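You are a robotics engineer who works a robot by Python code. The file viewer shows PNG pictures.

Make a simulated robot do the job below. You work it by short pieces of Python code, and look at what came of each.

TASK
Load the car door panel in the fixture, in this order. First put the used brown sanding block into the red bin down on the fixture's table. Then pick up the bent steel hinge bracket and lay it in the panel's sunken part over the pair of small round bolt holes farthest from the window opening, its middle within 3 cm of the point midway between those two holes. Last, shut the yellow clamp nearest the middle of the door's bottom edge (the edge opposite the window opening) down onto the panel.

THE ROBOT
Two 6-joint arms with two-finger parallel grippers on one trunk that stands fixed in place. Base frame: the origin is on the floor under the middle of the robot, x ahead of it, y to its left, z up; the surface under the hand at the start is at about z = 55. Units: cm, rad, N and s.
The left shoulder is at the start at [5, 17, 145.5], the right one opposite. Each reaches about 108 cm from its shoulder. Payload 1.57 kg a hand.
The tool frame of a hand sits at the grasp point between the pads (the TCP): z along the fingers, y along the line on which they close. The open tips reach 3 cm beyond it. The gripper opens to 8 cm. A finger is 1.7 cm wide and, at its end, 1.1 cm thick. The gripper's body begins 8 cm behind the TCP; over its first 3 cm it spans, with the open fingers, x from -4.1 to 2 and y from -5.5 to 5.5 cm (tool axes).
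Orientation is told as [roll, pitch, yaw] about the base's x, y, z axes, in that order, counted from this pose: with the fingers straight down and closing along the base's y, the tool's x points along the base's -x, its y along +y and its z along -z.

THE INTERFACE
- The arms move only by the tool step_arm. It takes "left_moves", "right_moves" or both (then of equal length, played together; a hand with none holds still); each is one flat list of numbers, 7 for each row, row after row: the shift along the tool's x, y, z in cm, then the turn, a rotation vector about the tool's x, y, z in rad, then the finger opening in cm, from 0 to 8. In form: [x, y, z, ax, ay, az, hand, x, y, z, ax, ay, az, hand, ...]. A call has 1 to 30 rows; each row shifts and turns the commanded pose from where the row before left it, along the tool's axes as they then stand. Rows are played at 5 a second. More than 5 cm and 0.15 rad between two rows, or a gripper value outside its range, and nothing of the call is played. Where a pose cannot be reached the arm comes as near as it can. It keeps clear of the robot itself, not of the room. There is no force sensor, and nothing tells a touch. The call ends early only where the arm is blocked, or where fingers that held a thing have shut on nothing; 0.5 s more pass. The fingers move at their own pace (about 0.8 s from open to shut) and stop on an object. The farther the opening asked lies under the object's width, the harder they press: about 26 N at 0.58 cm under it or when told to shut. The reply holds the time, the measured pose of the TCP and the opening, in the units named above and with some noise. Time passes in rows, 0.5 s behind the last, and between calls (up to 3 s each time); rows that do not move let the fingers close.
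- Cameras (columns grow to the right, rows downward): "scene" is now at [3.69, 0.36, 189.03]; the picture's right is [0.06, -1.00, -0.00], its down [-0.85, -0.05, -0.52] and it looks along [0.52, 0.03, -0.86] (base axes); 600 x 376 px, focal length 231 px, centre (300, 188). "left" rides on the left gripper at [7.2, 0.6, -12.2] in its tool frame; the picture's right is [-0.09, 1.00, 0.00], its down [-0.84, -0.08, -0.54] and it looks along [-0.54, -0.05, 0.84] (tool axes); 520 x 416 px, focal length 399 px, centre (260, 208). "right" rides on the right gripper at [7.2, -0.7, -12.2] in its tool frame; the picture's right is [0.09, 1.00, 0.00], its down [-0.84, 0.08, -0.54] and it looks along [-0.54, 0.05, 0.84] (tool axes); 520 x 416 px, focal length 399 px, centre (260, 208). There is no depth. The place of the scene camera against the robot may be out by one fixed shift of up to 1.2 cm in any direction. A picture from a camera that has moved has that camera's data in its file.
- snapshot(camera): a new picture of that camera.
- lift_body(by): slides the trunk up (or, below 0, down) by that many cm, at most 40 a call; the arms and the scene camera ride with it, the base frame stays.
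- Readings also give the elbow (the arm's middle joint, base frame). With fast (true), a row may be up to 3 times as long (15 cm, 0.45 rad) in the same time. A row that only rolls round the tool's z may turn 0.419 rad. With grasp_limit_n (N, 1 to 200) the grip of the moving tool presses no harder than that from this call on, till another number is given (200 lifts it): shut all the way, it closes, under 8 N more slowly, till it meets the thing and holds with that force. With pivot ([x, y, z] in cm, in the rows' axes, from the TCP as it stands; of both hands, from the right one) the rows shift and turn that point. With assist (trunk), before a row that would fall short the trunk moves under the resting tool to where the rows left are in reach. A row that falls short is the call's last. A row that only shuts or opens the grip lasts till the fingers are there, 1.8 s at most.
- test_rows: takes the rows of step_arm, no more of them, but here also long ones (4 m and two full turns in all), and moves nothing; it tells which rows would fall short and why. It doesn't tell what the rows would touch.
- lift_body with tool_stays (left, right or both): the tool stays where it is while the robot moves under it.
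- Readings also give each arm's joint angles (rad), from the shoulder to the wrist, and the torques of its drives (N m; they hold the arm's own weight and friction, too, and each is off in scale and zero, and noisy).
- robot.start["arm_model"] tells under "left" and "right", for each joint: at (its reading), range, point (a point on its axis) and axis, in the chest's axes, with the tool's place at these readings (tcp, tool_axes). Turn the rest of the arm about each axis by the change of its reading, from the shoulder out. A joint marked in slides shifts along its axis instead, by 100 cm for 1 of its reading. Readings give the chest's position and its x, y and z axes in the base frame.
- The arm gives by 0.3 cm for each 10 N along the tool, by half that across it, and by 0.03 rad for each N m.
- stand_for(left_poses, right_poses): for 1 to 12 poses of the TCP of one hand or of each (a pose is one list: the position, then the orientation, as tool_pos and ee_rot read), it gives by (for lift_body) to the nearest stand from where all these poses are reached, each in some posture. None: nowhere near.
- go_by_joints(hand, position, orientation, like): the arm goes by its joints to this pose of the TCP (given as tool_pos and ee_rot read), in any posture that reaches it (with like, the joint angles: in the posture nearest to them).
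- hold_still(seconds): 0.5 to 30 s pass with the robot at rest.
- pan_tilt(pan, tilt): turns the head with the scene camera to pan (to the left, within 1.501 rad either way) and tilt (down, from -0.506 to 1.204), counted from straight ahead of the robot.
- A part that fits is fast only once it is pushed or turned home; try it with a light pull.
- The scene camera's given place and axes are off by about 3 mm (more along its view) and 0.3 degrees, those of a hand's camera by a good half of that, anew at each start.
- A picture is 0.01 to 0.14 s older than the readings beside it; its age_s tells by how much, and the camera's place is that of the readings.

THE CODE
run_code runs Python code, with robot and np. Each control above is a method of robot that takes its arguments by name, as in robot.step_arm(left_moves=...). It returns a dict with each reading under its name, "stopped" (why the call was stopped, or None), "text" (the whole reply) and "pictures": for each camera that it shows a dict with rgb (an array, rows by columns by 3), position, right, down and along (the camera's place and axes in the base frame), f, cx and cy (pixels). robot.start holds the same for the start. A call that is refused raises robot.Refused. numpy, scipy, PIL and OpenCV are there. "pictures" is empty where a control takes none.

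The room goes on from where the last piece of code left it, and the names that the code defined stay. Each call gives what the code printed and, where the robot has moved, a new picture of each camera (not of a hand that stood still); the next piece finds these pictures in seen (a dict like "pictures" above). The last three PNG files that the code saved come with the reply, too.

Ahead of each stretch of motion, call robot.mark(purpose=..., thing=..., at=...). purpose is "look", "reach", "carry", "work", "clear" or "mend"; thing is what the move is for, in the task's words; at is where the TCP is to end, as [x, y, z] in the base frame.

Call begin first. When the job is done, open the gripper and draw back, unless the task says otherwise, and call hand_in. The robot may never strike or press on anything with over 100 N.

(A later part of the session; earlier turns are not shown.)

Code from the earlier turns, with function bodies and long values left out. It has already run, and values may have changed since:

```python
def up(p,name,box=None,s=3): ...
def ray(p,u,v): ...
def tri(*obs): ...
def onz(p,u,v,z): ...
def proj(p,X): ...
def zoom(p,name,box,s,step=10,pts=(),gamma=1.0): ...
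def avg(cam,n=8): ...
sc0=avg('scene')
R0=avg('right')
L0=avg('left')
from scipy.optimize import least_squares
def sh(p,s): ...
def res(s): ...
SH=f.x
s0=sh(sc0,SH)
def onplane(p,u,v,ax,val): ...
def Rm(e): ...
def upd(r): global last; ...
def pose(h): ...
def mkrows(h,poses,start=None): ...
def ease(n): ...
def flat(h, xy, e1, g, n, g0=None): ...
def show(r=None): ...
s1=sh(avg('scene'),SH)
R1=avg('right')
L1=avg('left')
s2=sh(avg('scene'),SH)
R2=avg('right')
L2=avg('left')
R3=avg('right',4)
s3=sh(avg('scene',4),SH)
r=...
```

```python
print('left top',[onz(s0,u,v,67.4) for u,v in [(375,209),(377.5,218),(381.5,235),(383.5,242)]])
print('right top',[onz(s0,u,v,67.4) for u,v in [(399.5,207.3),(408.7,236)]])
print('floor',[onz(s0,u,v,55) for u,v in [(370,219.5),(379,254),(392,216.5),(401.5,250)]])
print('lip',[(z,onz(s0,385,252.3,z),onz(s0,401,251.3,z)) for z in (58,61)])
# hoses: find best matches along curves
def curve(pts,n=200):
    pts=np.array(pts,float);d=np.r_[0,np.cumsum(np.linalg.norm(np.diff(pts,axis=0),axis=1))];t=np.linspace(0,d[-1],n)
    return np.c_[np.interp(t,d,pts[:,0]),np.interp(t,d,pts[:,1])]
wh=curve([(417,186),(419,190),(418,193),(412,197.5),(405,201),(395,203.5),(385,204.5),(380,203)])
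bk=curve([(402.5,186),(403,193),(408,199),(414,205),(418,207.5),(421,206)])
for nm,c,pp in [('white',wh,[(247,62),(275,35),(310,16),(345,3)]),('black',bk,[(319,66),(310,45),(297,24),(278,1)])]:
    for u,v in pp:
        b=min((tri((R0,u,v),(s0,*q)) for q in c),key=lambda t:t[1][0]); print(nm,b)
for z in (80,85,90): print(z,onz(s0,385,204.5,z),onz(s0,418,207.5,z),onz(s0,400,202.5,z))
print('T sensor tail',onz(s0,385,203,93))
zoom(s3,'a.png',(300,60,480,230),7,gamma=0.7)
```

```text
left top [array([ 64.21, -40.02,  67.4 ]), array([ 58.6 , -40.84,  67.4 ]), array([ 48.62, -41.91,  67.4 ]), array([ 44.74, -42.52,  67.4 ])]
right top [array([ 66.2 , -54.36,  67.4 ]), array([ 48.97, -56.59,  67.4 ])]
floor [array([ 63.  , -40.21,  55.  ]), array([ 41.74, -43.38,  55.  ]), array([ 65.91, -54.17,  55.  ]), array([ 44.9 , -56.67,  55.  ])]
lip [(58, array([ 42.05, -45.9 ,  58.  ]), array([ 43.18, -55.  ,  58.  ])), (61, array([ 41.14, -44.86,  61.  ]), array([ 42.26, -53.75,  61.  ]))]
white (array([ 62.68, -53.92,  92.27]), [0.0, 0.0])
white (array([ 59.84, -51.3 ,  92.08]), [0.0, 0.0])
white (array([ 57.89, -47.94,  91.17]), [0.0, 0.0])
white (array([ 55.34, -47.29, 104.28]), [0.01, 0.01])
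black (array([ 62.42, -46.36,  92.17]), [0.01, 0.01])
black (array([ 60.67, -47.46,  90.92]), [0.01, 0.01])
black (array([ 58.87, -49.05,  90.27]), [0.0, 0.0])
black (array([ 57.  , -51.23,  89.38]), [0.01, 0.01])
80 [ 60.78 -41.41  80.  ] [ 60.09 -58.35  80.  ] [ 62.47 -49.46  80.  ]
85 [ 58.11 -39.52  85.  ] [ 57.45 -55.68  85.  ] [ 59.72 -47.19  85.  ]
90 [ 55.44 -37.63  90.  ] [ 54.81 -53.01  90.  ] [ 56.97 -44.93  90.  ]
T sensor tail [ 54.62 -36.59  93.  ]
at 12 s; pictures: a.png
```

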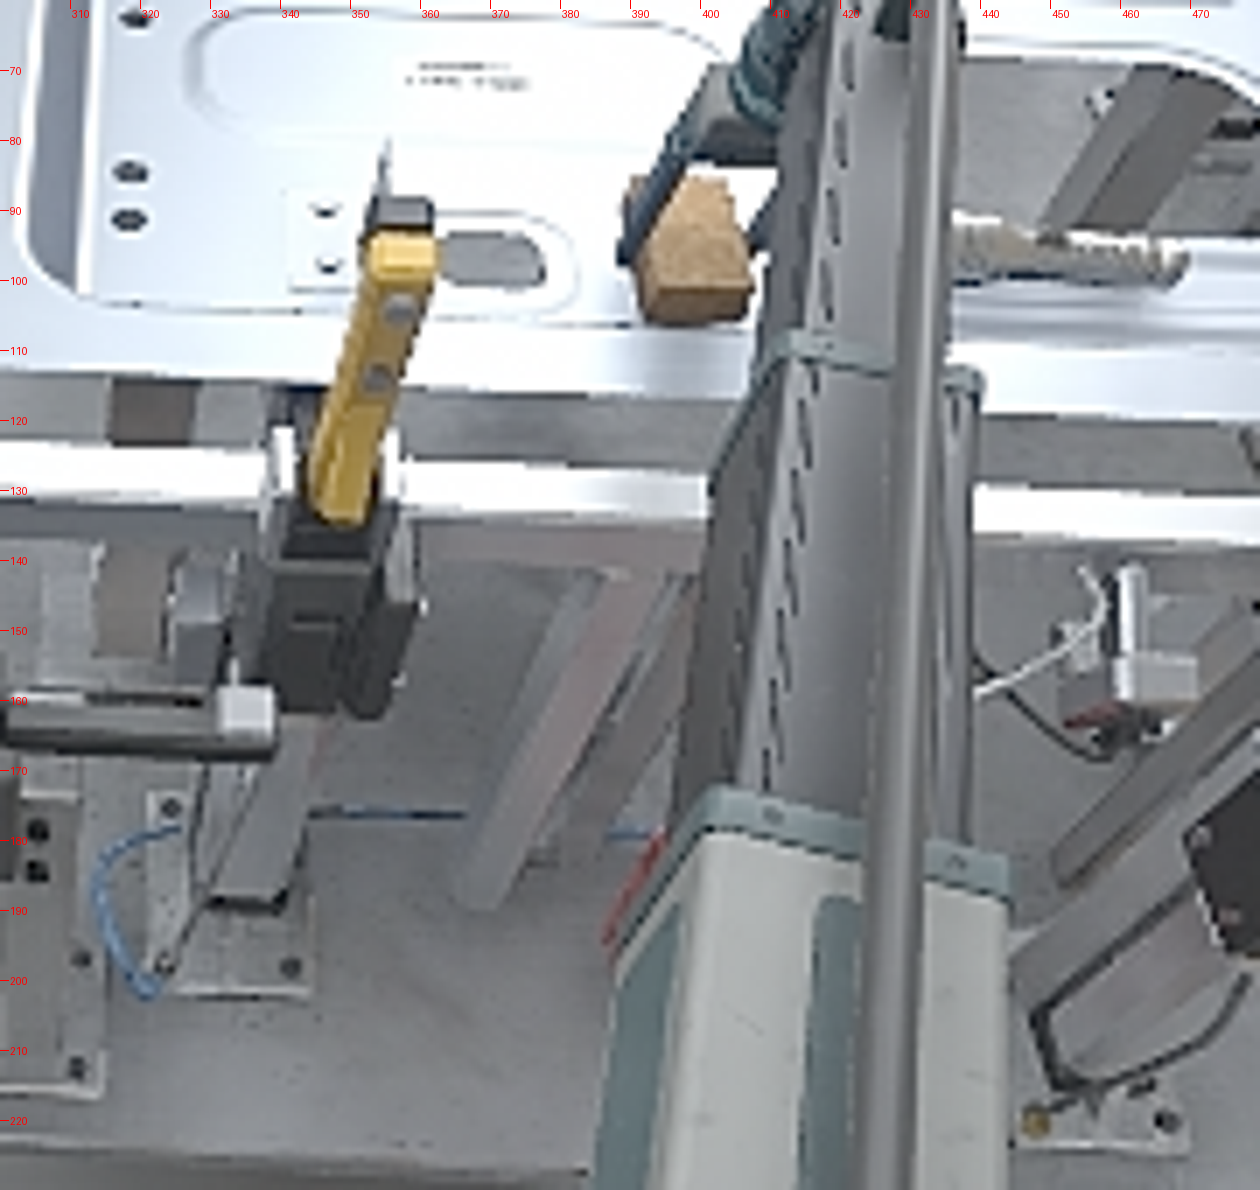

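```python
rp=flat('right',(45.0,-49.8),(0,-0.3,0.135),5.0,16)
rm=mkrows('right',rp);print(robot.test_rows(right_moves=rm)['text'])
r=upd(robot.step_arm(right_moves=rm));show()
R4=avg('right',4);s4=sh(avg('scene',4),SH)
zoom(R4,'a.png',(0,0,520,416),2.5,step=20,gamma=0.8)
zoom(s4,'b.png',(340,100,560,270),6,gamma=0.8)
```

```text
every row is in reach
clock 15.4
stopped None
left_tool_pos [34.43, 46.5, 104.77]
left_ee_rot [0.001, 0.003, 0.0]
right_tool_pos [44.94, -50.17, 105.8]
right_ee_rot [-0.004, -0.297, 0.136]
left_grip_width 8.01
right_grip_width 6.1
right_joint angles [0.791, 0.0, 0.024, 0.051, 0.239, -1.391, -0.948]
right_joint torques [-0.37, 0.1, 0.28, 0.11, 0.16, 0.16, 0.05]
left_joint angles [0.787, 0.0, 0.002, 0.014, -0.002, -1.571, -0.787]
left_joint torques [0.15, 0.06, -0.12, -0.35, -0.03, -0.02, 0.0]
chest position [0.17, -0.04, 126.74]
at 15 s; pictures: scene, right, a.png, b.png
```

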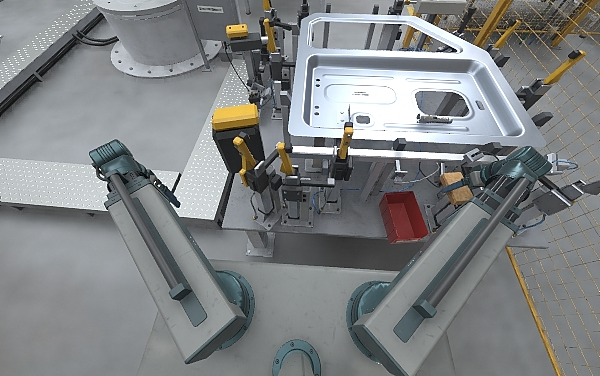

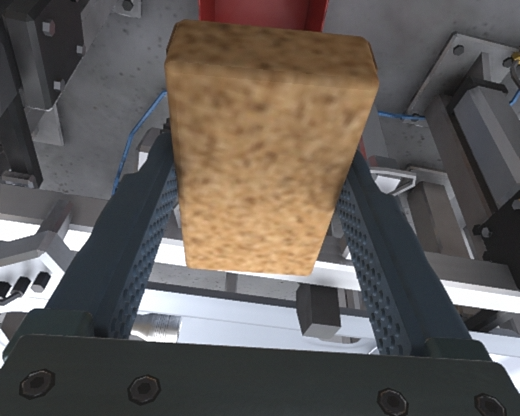

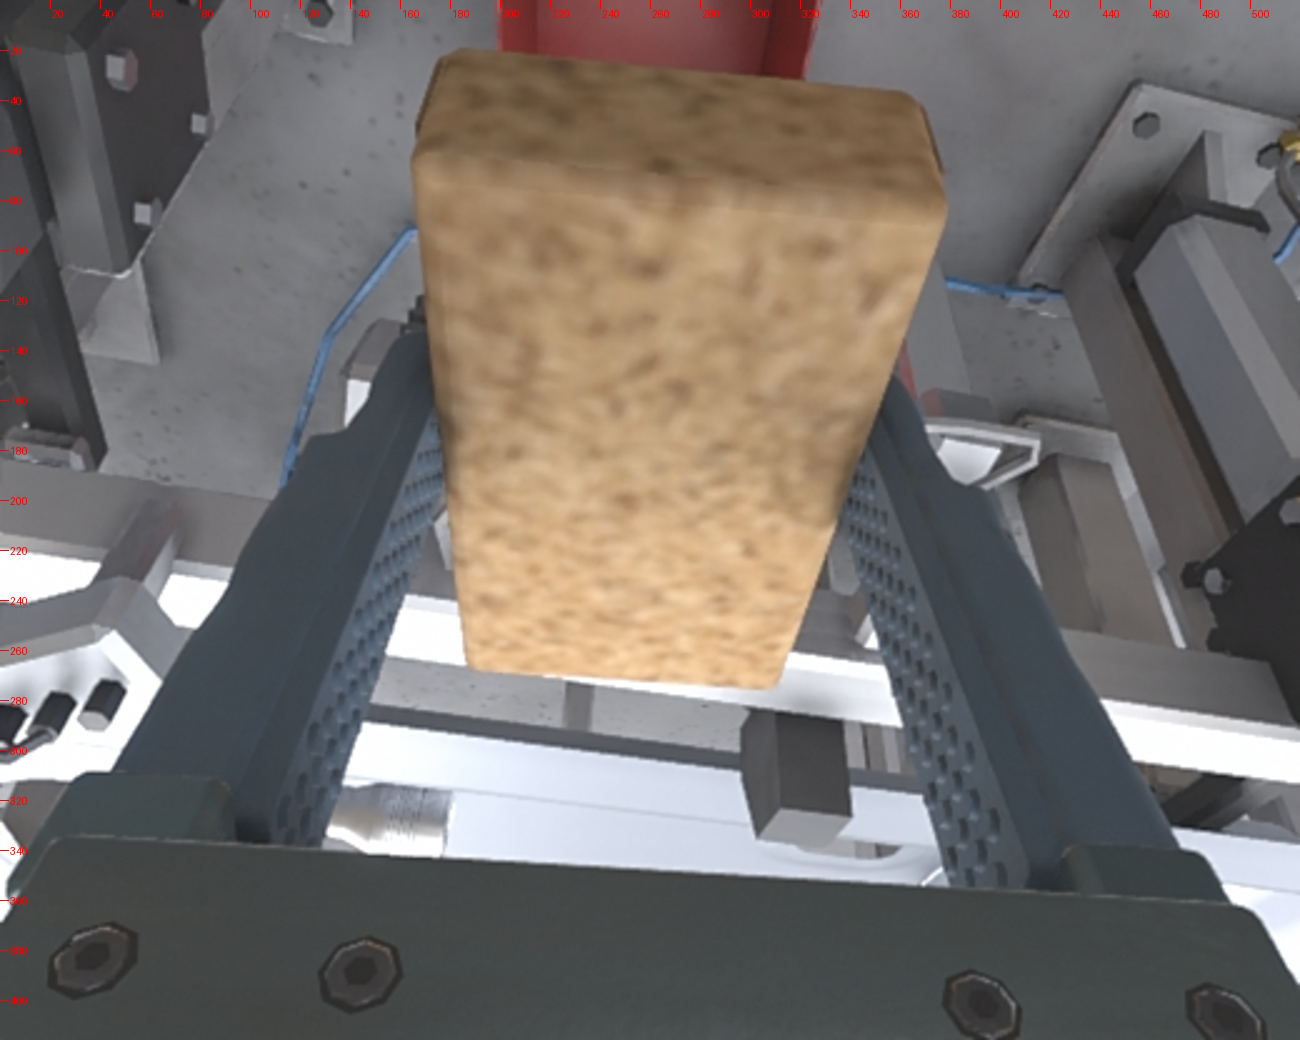

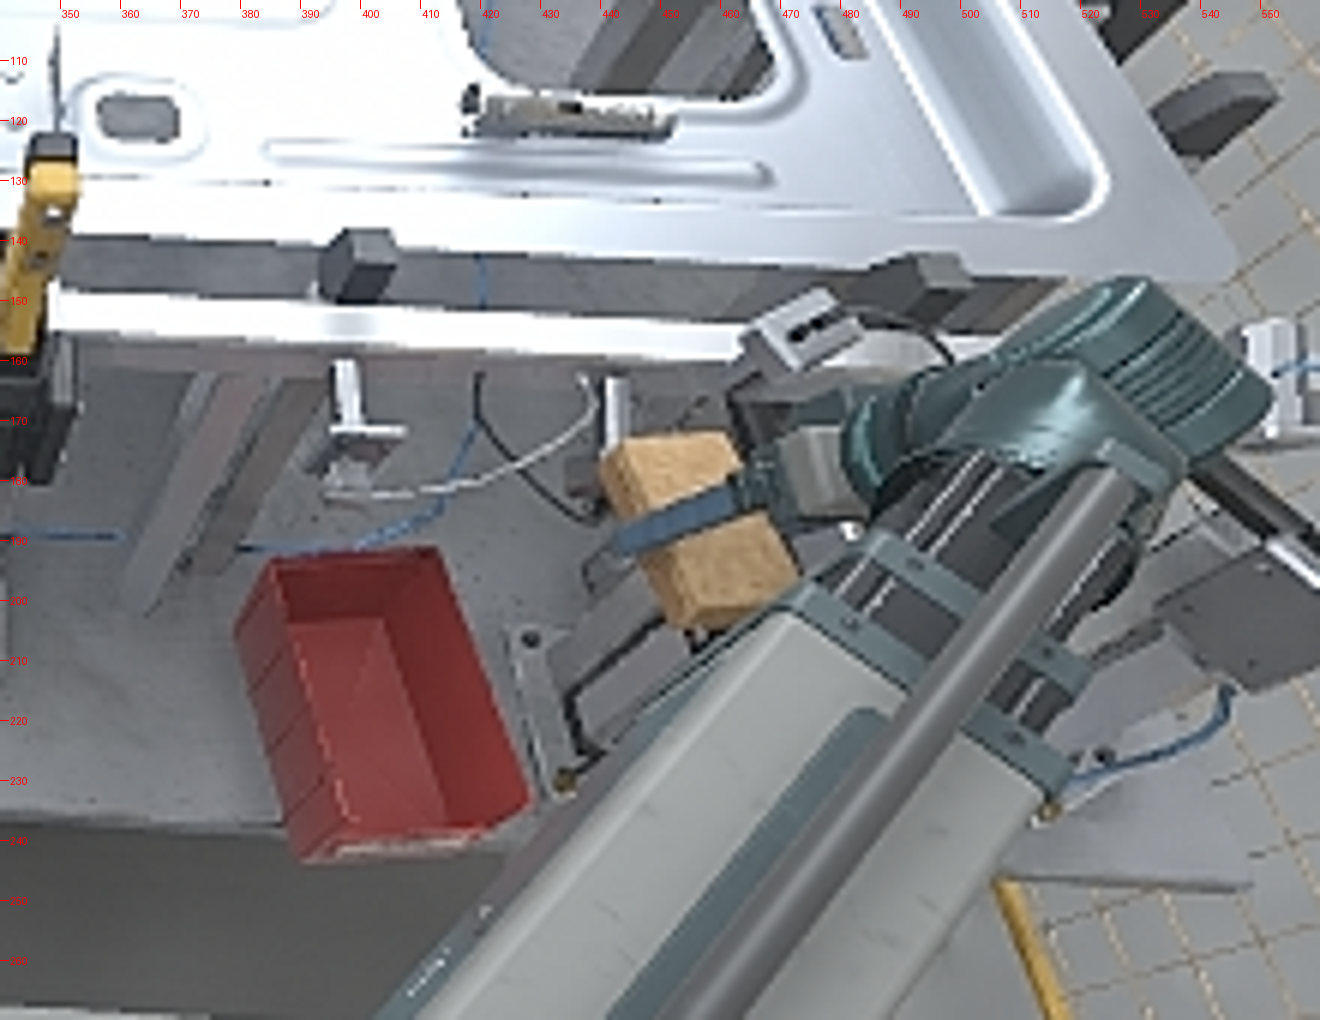

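```python
print('bin rim',[onz(s4,u,v,67.4) for u,v in [(385,193),(412.7,191),(428.5,233)]],onz(R4,199,10,67.4),onz(R4,327,10,67.4))
print('lip',tri((s0,385,252.3),(s4,396,241.7)),'hose',tri((s0,418,207.5),(s4,438,187.3)),tri((s0,380.5,203.5),(s4,394.5,182.5)))
r=upd(robot.lift_body(by=-33.5));show()
R5=avg('right',4);s5=sh(avg('scene',8),SH)
zoom(R5,'a.png',(0,0,520,416),2.5,step=20,gamma=0.8)
zoom(s5,'b.png',(280,0,560,220),5,gamma=0.8)
```

```text
bin rim [array([ 64.09, -39.93,  67.4 ]), array([ 66.17, -54.27,  67.4 ]), array([ 43.78, -57.31,  67.4 ])] [ 56.89 -55.81  67.4 ] [ 53.37 -41.24  67.4 ]
lip (array([ 43.59, -47.5 ,  53.17]), [0.12, 0.12]) hose (array([ 55.6 , -53.88,  88.44]), [0.05, 0.05]) (array([ 55.73, -35.57,  90.13]), [0.08, 0.08])
clock 19.5
stopped None
left_tool_pos [34.41, 46.25, 71.15]
left_ee_rot [0.001, 0.003, 0.0]
right_tool_pos [44.99, -50.02, 72.21]
right_ee_rot [-0.003, -0.299, 0.136]
left_grip_width 8.01
right_grip_width 6.1
right_joint angles [0.791, 0.0, 0.024, 0.051, 0.241, -1.391, -0.948]
right_joint torques [-0.32, 0.09, 0.3, 0.14, 0.25, 0.22, 0.04]
left_joint angles [0.787, 0.0, 0.002, 0.014, 0.0, -1.571, -0.787]
left_joint torques [0.38, 0.05, 0.26, -0.3, -0.01, -0.01, -0.01]
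chest position [0.16, 0.06, 93.2]
at 20 s; pictures: scene, right, left, a.png, b.png
```

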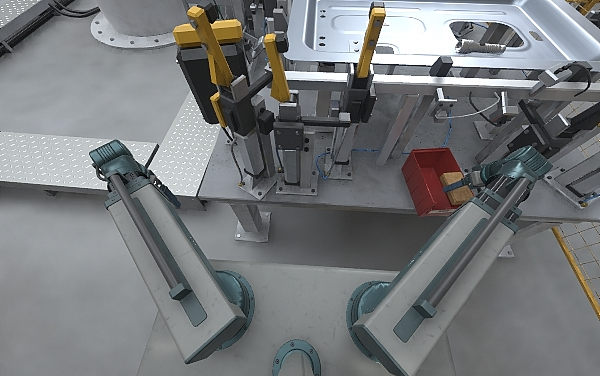

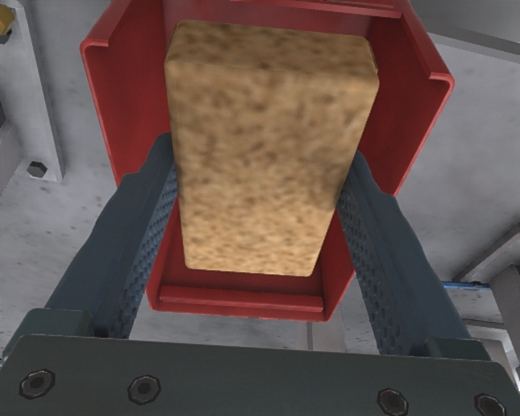

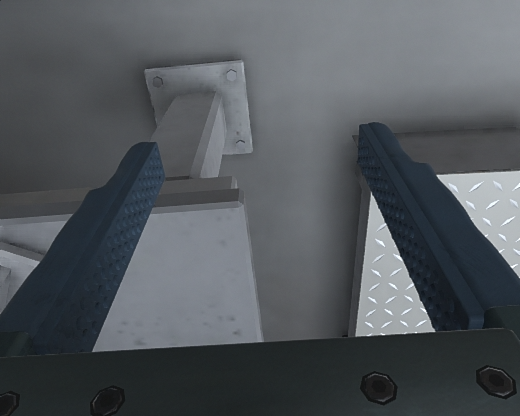

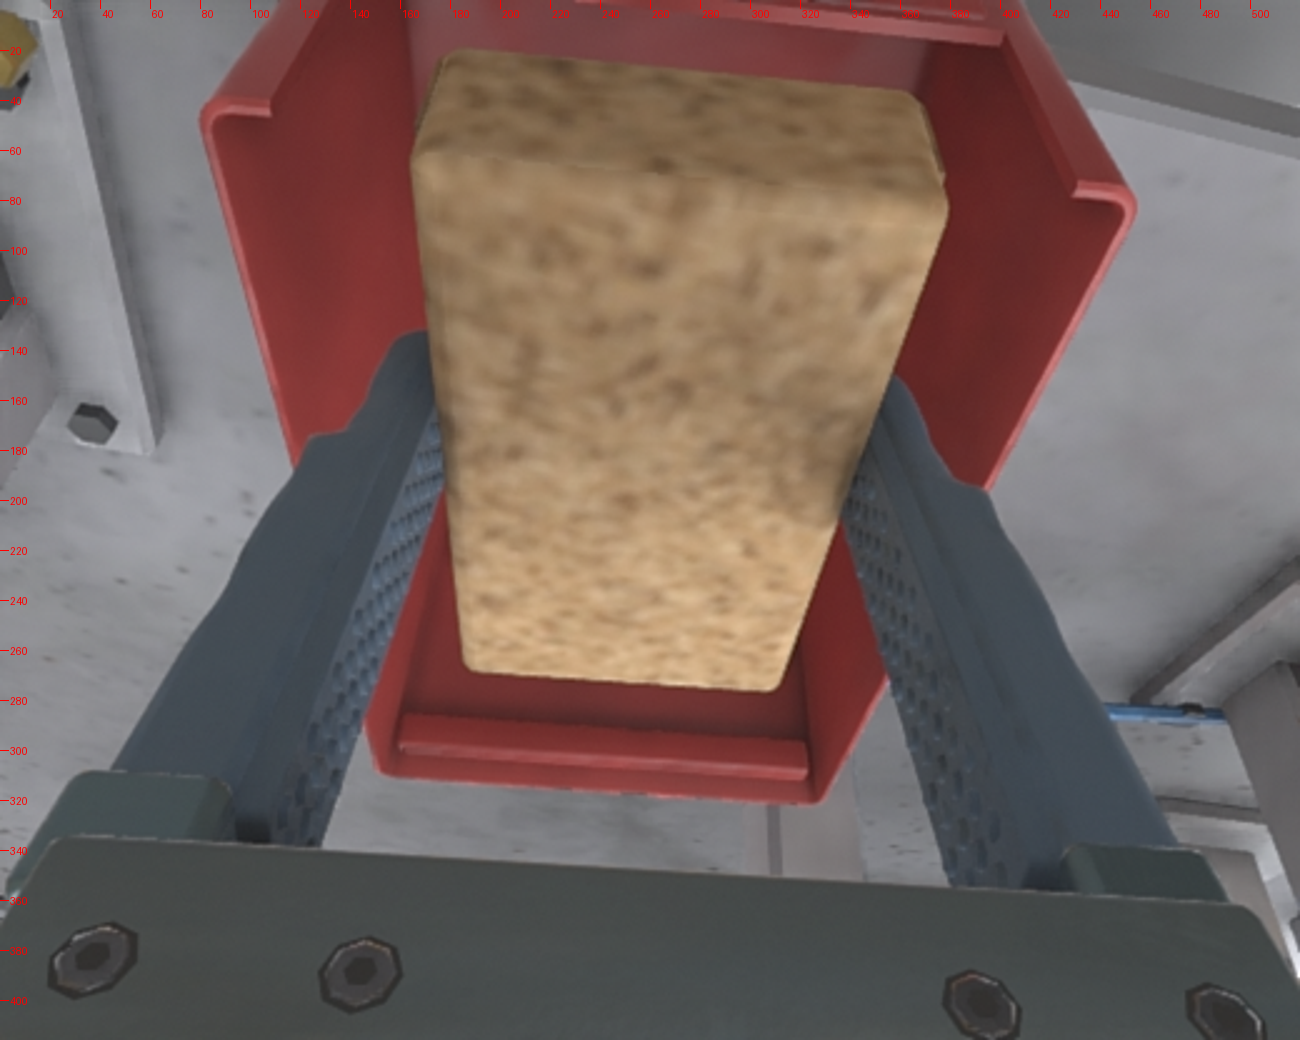

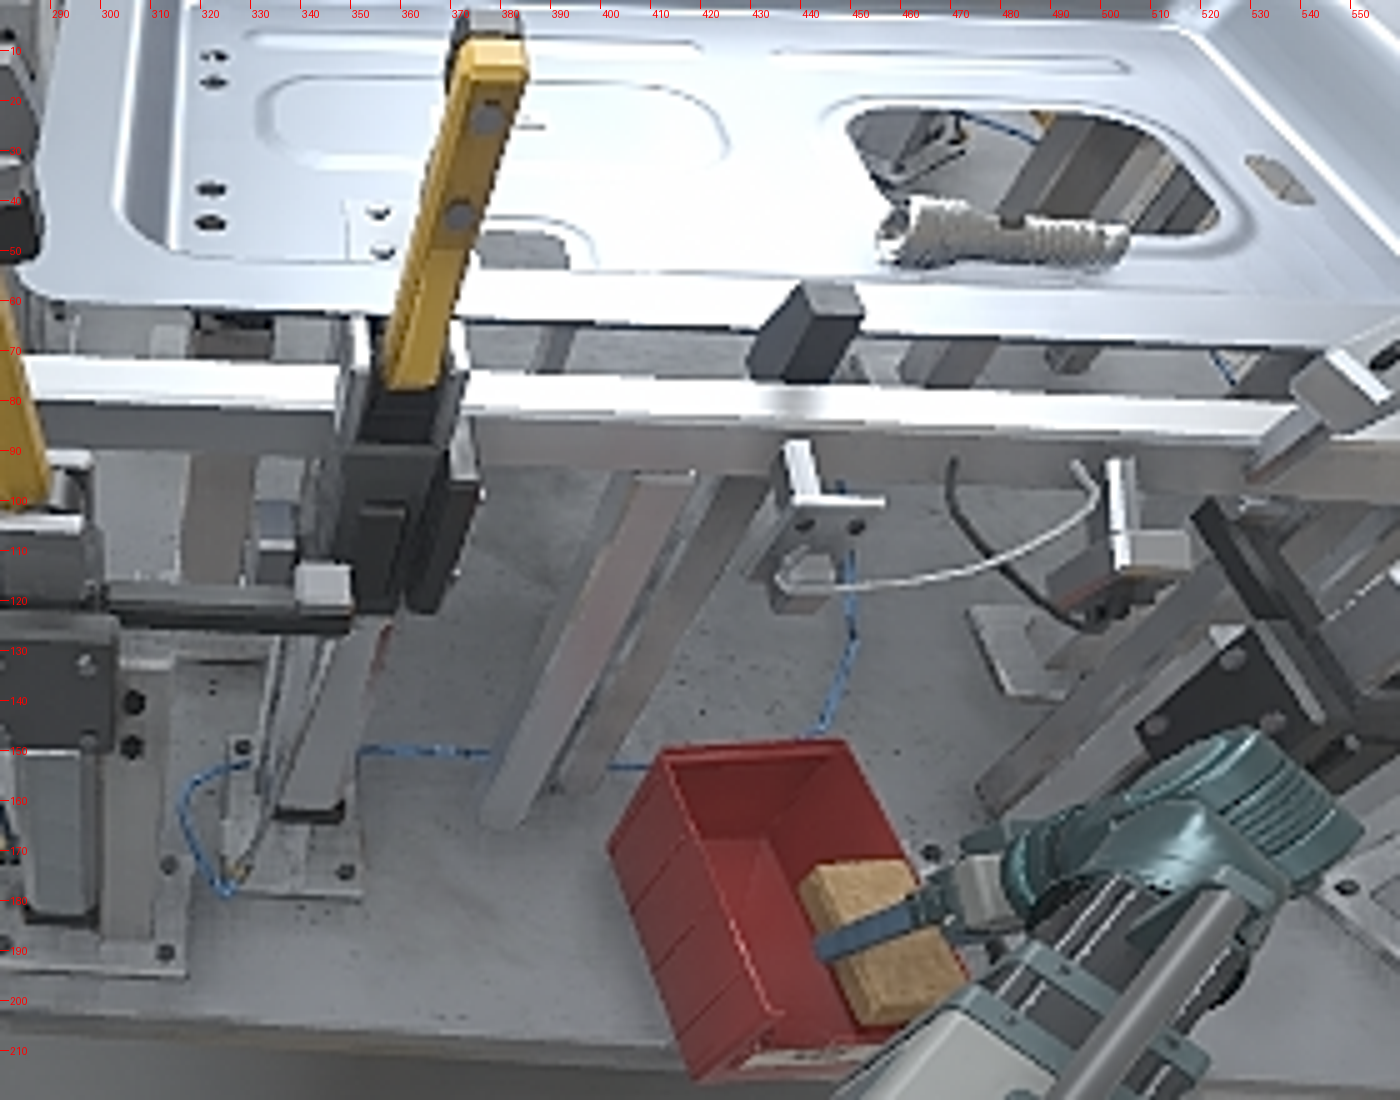

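```python
print('far R',tri((R5,151,309),(s5,449,147.7),(R0,246,48)),'far L',tri((R5,328,321.5),(s5,412.3,149),(R0,338,44)))
print('front R',tri((R5,81,44),(s4,428.5,233)),'front L',tri((R5,454,80),(s5,433.5,203)))
print('bottom far L',tri((s0,370,219.5),(s5,401.3,170),(s4,378.7,205)),'bottom near L',tri((s0,379,254),(s5,418.7,216),(s4,390.3,244)))
print('lip',tri((R5,401,17),(s5,430,210)))
print('table corner',tri((L1,254,58),(L2,249,99),(seen['left'],243,203)))
print('clamp top',tri((s1,340.6,164),(s2,353.5,111.7),(s5,379.3,10)),'root',tri((s1,335.8,185),(s2,346,146.3),(s5,363,78)))
print('hose',tri((s0,418,207.5),(s5,497,126)),tri((s0,380.5,203.5),(s5,435.5,117)))
print('sensor bottom',onplane(s5,438,122.5,0,56),onplane(s5,494,123,0,56.5))
zoom(s5,'a.png',(320,0,410,130),10,gamma=0.6)
```

```text
far R (array([ 66.22, -54.53,  67.21]), [0.04, 0.02, 0.06]) far L (array([ 64.31, -39.94,  67.38]), [0.15, 0.15, 0.15])
front R (array([ 44.16, -57.84,  66.42]), [0.02, 0.02]) front L (array([ 41.51, -42.94,  67.07]), [0.22, 0.22])
bottom far L (array([ 62.91, -39.97,  55.71]), [0.22, 0.08, 0.24]) bottom near L (array([ 41.65, -43.3 ,  55.35]), [0.03, 0.2, 0.22])
lip (array([ 41.51, -44.15,  61.97]), [0.29, 0.29])
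table corner (array([44.33, 44.18, 55.82]), [0.19, 0.15, 0.06])
clamp top (array([ 59.5 , -12.99, 114.51]), [0.05, 0.07, 0.1]) root (array([ 58.71, -13.06,  99.88]), [0.1, 0.08, 0.03])
hose (array([ 55.55, -53.67,  88.68]), [0.06, 0.06]) (array([ 55.24, -35.04,  91.21]), [0.09, 0.09])
sensor bottom [ 56.   -37.1   88.65] [ 56.5  -52.95  88.92]
at 20 s; pictures: a.png
```

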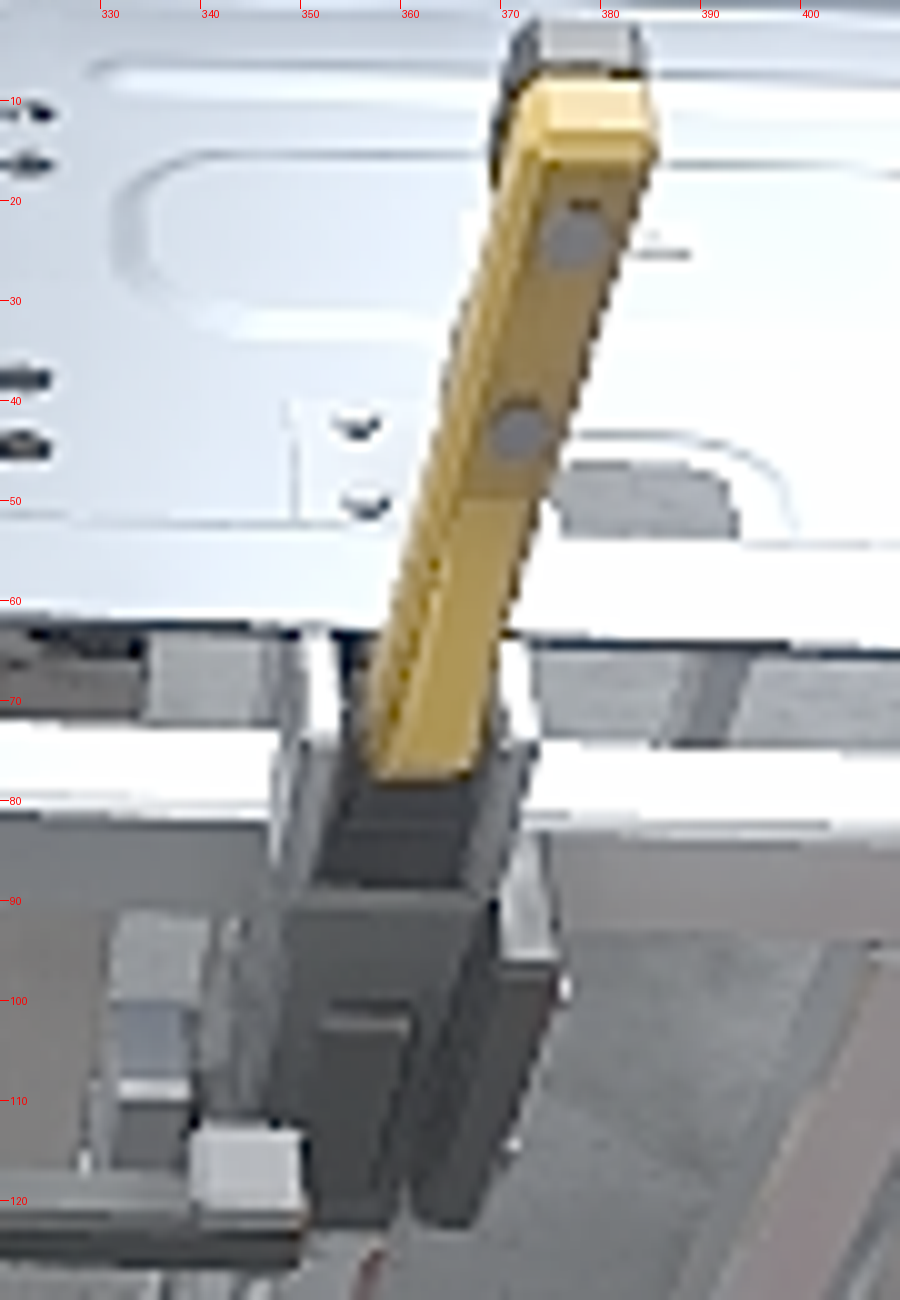

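```python
r=upd(robot.step_arm(right_moves=mkrows('right',flat('right',(52.2,-49.05),pose('right')[1],5.0,4))));print(r['right_tool_pos'],r['stopped'])
r=upd(robot.lift_body(by=59.6-r['right_tool_pos'][2]));show()
R6=avg('right',4);s6=sh(avg('scene',8),SH)
zoom(R6,'a.png',(0,0,520,416),2,step=20,gamma=0.8)
zoom(s6,'b.png',(280,0,560,220),5,gamma=0.8)
```

```text
[51.98, -48.79, 72.29] None
clock 22.7
stopped None
left_tool_pos [34.46, 46.49, 58.63]
left_ee_rot [0.001, 0.003, 0.0]
right_tool_pos [52.04, -48.86, 59.48]
right_ee_rot [-0.003, -0.3, 0.137]
left_grip_width 8.01
right_grip_width 6.1
right_joint angles [0.677, 0.0, 0.047, 0.073, 0.218, -1.365, -0.836]
right_joint torques [-0.15, 0.08, 0.44, 0.19, 0.2, 0.19, 0.02]
left_joint angles [0.787, 0.0, 0.002, 0.014, 0.0, -1.571, -0.787]
left_joint torques [0.1, 0.06, -0.08, 0.25, -0.02, -0.02, 0.02]
chest position [0.08, 0.08, 80.61]
at 23 s; pictures: scene, right, left, a.png, b.png
```

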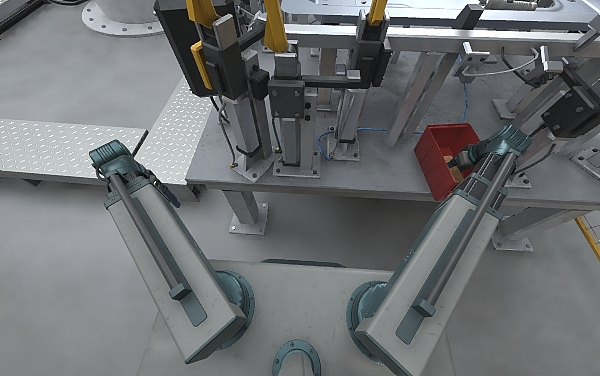

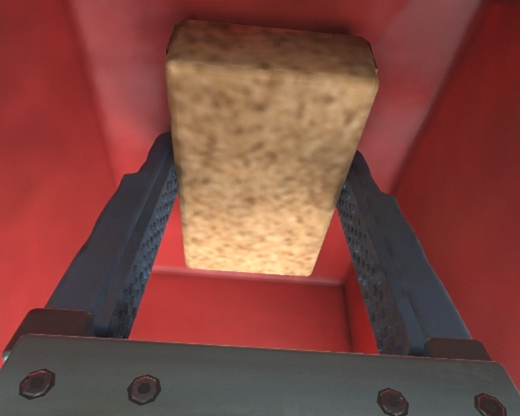

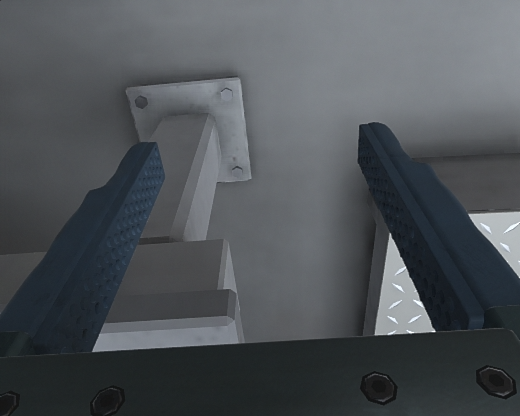

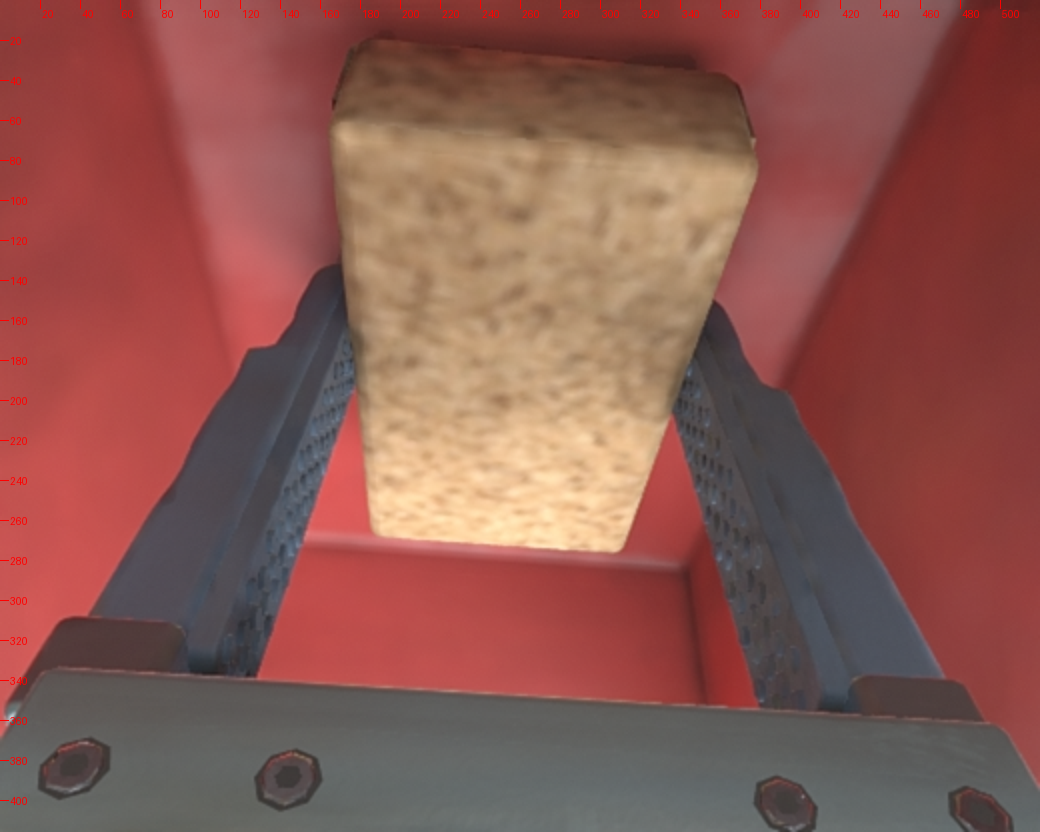

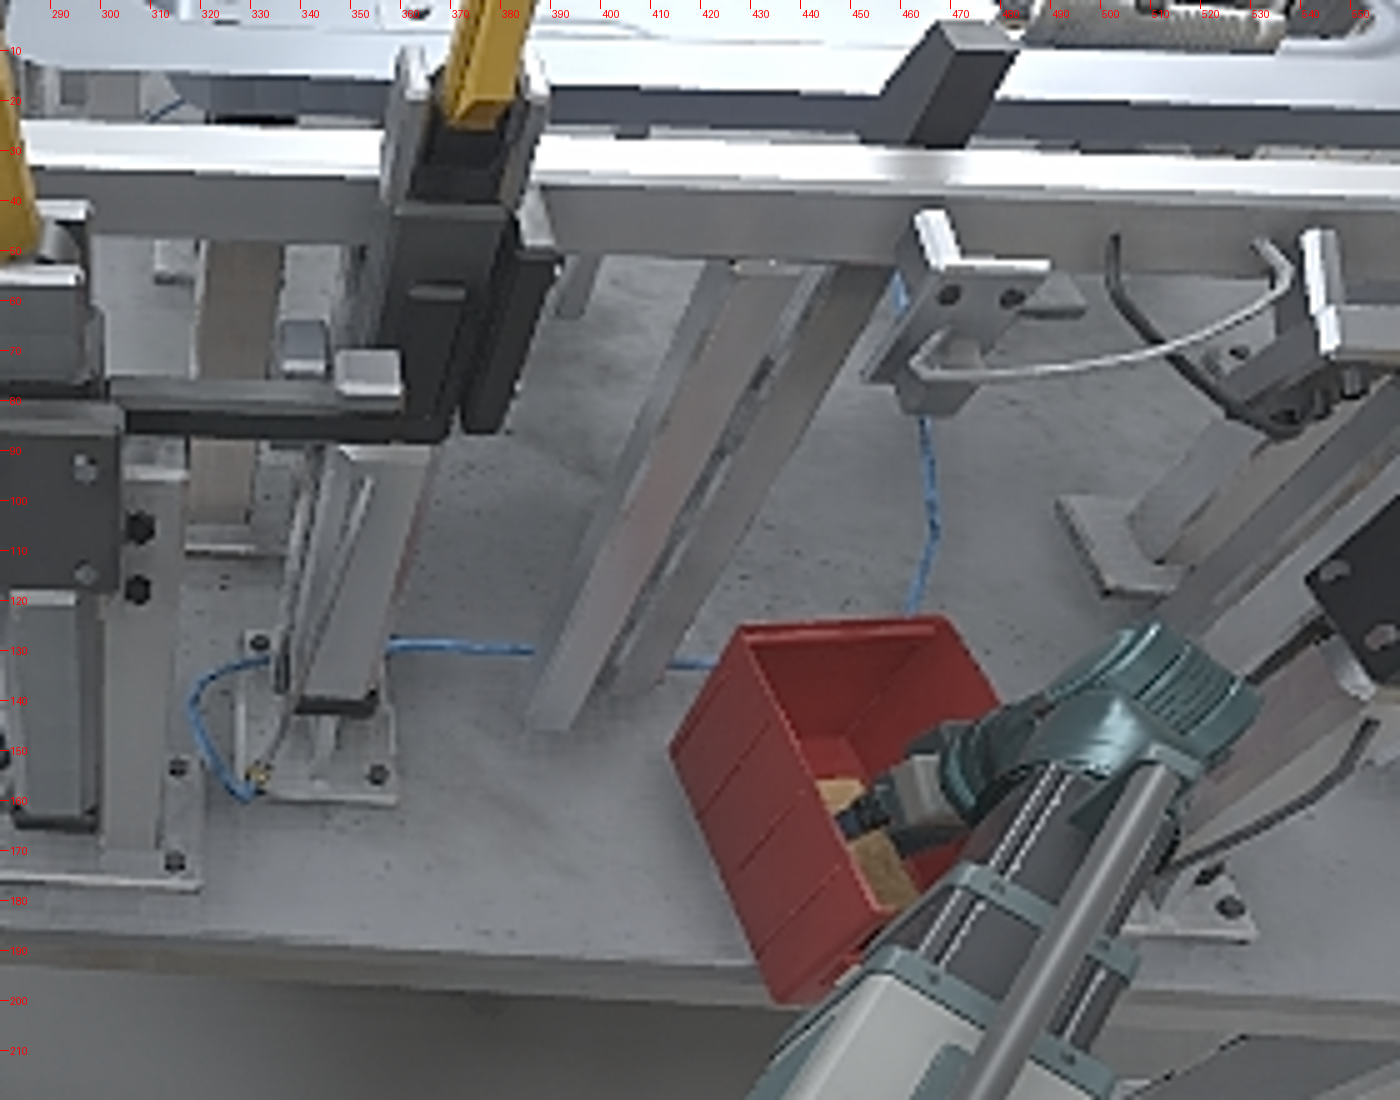

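```python
print(onplane(R6,345,284,0,64.0))
for z in (55,55.5,56): 
    a,b=onz(R6,77,10,z),onz(R6,452,50,z);print(z,a,b,np.linalg.norm(a-b))
print(tri((R6,345,284),(R0,323,28)))
print('block bottom at pick',onz(R3,178,21,89.1),onz(R3,364,37,89.1),onz(R3,165,62,92),onz(R3,378,80,92))
```

```text
[ 64.   -40.28  55.3 ]
55 [ 49.22 -56.09  55.  ] [ 47.49 -42.76  55.  ] 13.441793035157183
55.5 [ 48.96 -55.9   55.5 ] [ 47.29 -43.05  55.5 ] 12.95806312687201
56 [ 48.69 -55.72  56.  ] [ 47.08 -43.34  56.  ] 12.48425007759777
(array([ 63.69, -40.59,  55.51]), [0.15, 0.15])
block bottom at pick [ 88.   -41.01  89.1 ] [ 87.92 -34.79  89.1 ] [ 87.78 -40.9   92.  ] [ 87.72 -34.86  92.  ]
at 23 s; pictures: none, as the robot has not moved
```

```python
r=upd(robot.lift_body(by=-0.5));print(r['right_tool_pos'],r['stopped'])
robot.mark(purpose='clear',thing='brown sanding block',at=[46,-49.7,115])
r=upd(robot.step_arm(right_moves=[0,0,0,0,0,0,7.6]));print(r['right_grip_width'],r['stopped'])
r=upd(robot.lift_body(by=15.5));print(r['right_tool_pos'],r['stopped'])
R7=avg('right',4);zoom(R7,'a.png',(0,0,520,416),1.5,step=40,gamma=0.8)
if r['stopped'] is None:
    r=upd(robot.step_arm(right_moves=mkrows('right',flat('right',(46,-49.7),pose('right')[1],8.0,3))));print(r['right_tool_pos'],r['stopped'])
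    R8=avg('right',4);zoom(R8,'a.png',(0,0,520,416),1.5,step=40,gamma=0.8)
    s8=sh(avg('scene',8),SH)
    r=upd(robot.lift_body(by=40));show()
    s9=sh(avg('scene',8),SH)
zoom(sc0,'b.png',(220,40,290,140),12,gamma=0.6)
print('box',tri((s1,261,134),(s2,254,90)),tri((s1,229,138),(s2,210,95)),tri((s1,226,149),(s2,207,106)),tri((s1,260,145),(s2,251,101)))
print('clamp3 pad',tri((s1,253.5,170),(s2,238,116)))
```

```text
[52.07, -48.78, 58.99] None
7.61 None
[52.02, -48.8, 74.52] None
[45.98, -49.74, 74.6] None
clock 33.0
stopped None
left_tool_pos [34.48, 46.52, 113.55]
left_ee_rot [0.001, 0.003, 0.0]
right_tool_pos [46.07, -49.87, 114.6]
right_ee_rot [-0.004, -0.3, 0.135]
left_grip_width 8.01
right_grip_width 7.98
right_joint angles [0.773, 0.0, 0.028, 0.052, 0.239, -1.388, -0.932]
right_joint torques [-0.1, 0.09, -0.07, 0.11, 0.21, 0.18, 0.01]
left_joint angles [0.787, 0.0, 0.002, 0.014, 0.0, -1.571, -0.787]
left_joint torques [-0.01, 0.03, 0.1, 0.17, -0.02, -0.02, 0.01]
chest position [0.04, -0.04, 135.55]
box (array([87.79, 25.05, 99.82]), [0.38, 0.38]) (array([ 83.13,  41.7 , 100.32]), [0.56, 0.56]) (array([ 75.51,  41.01, 100.88]), [0.22, 0.22]) (array([ 78.96,  24.28, 101.25]), [0.12, 0.12])
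clamp3 pad (array([ 52.49,  20.38, 117.26]), [0.05, 0.05])
at 33 s; pictures: scene, right, left, a.png, b.png
```

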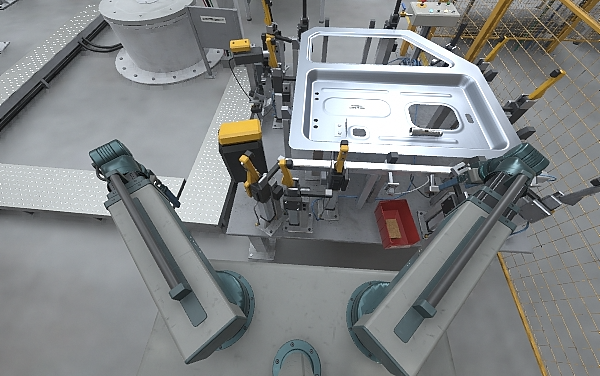

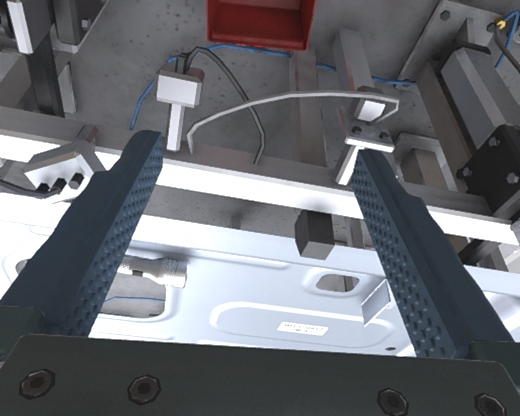

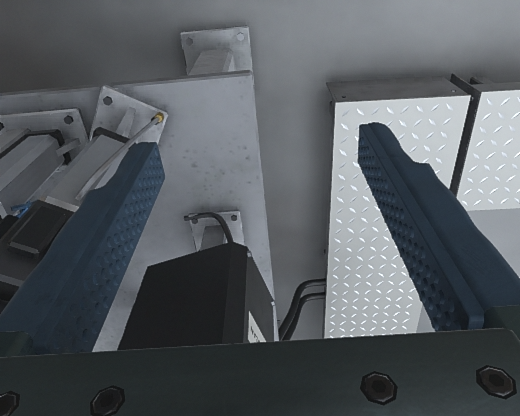

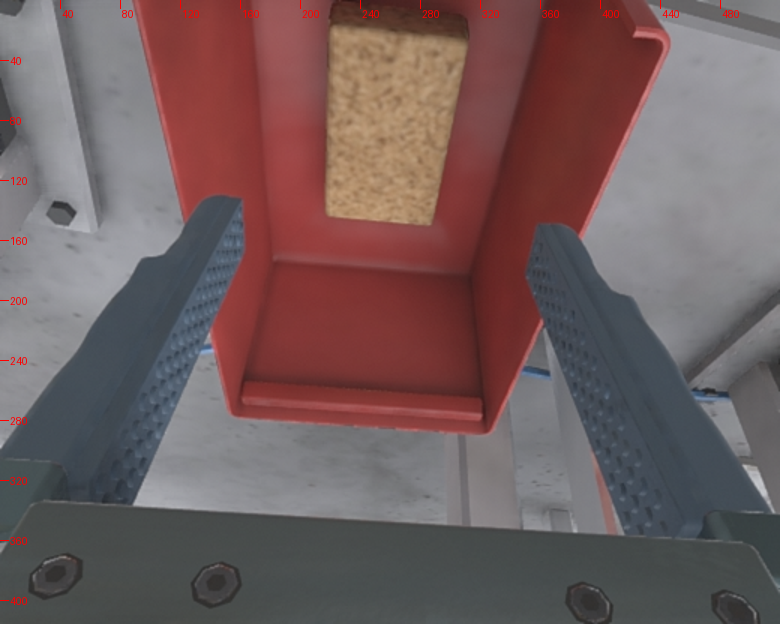

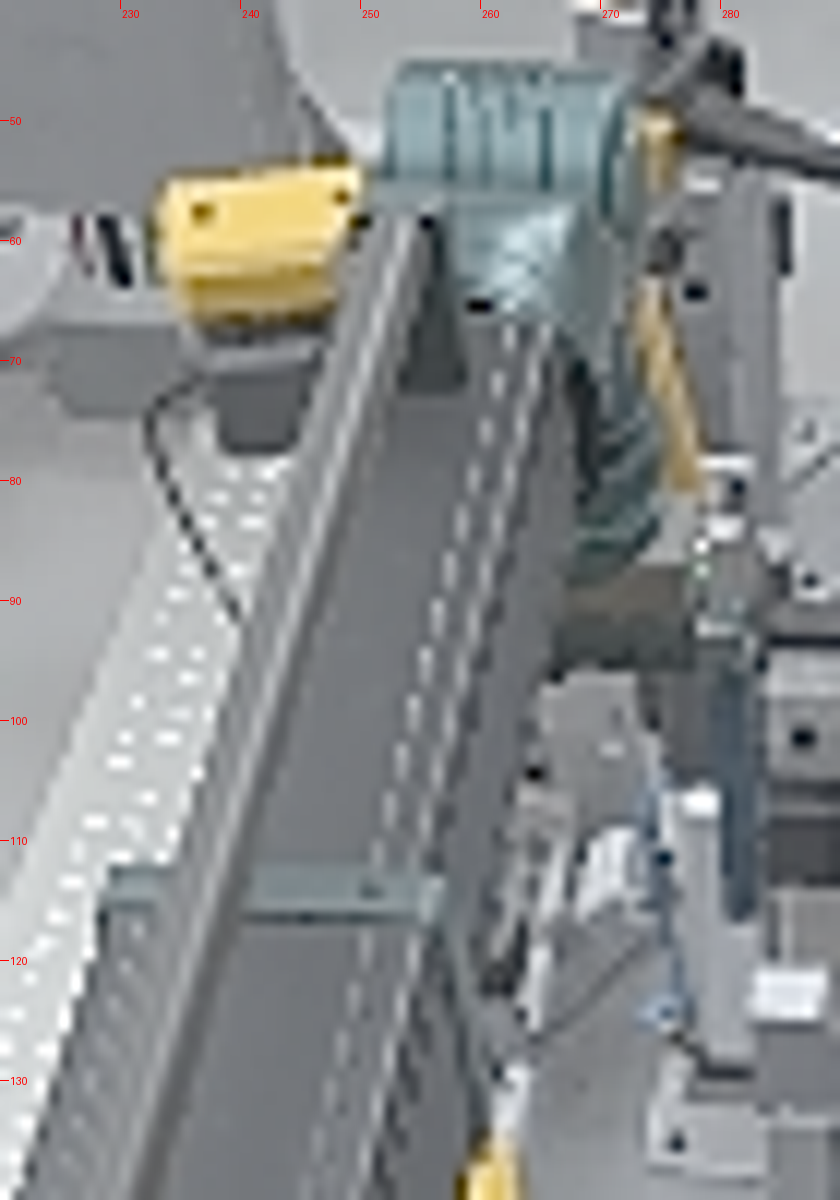

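```python
def rs(x):
    w,h,h2=x
    return [onz(s0,237.3,100,145.4+h)[1]-(17.03+w),onz(s0,258,100,145.4+h)[1]-(17.03-w),onz(s0,264.7,100,145.4-h2)[1]-(17.03-w),0.3*(h-h2)]
f=least_squares(rs,[3,3,3]);print(f.x,f.fun)
R9=avg('right',8)
zoom(R9,'a.png',(340,265,420,360),12,gamma=1.6)
zoom(s9,'b.png',(295,105,365,185),15,gamma=1.8)
print('pad top far corners',onplane(s5,372,2,1,-11.8),onplane(s5,383.5,2.5,1,-14.2),tri((s5,377.7,2),(s1,340.5,157),(s2,353.3,104),(s3,357,88)))
print('yellow top corners',onz(s5,372.3,8,114.5),onz(s5,384.8,8,114.5),onz(s5,373,13,114.5),onz(s5,386,13.5,114.5),onz(s5,371.3,3,114.5),onz(s5,384,3,114.5))
print('clamp2 top',tri((s1,284,176.5),(s2,279.3,129),(s5,270,37)),'pad',tri((s1,290,178.5),(s2,287.5,132),(s5,282,38)))
zoom(s5,'c.png',(170,0,310,130),9,gamma=0.7)
```

```text
[2.82665881 3.         3.        ] [-0.55665881 -0.33334119 -0.22334119  0.        ]
pad top far corners [ 62.34 -11.8  114.79] [ 62.27 -14.2  114.78] (array([ 62.95, -13.04, 114.57]), [0.08, 0.06, 0.04, 0.09])
yellow top corners [ 60.28 -11.74 114.5 ] [ 60.45 -14.33 114.5 ] [ 58.04 -11.66 114.5 ] [ 57.98 -14.26 114.5 ] [ 62.64 -11.76 114.5 ] [ 62.81 -14.46 114.5 ]
clamp2 top (array([ 54.38,   9.34, 111.11]), [0.08, 0.01, 0.07]) pad (array([ 53.17,   6.71, 111.49]), [0.2, 0.18, 0.15])
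at 33 s; pictures: a.png, b.png, c.png
```

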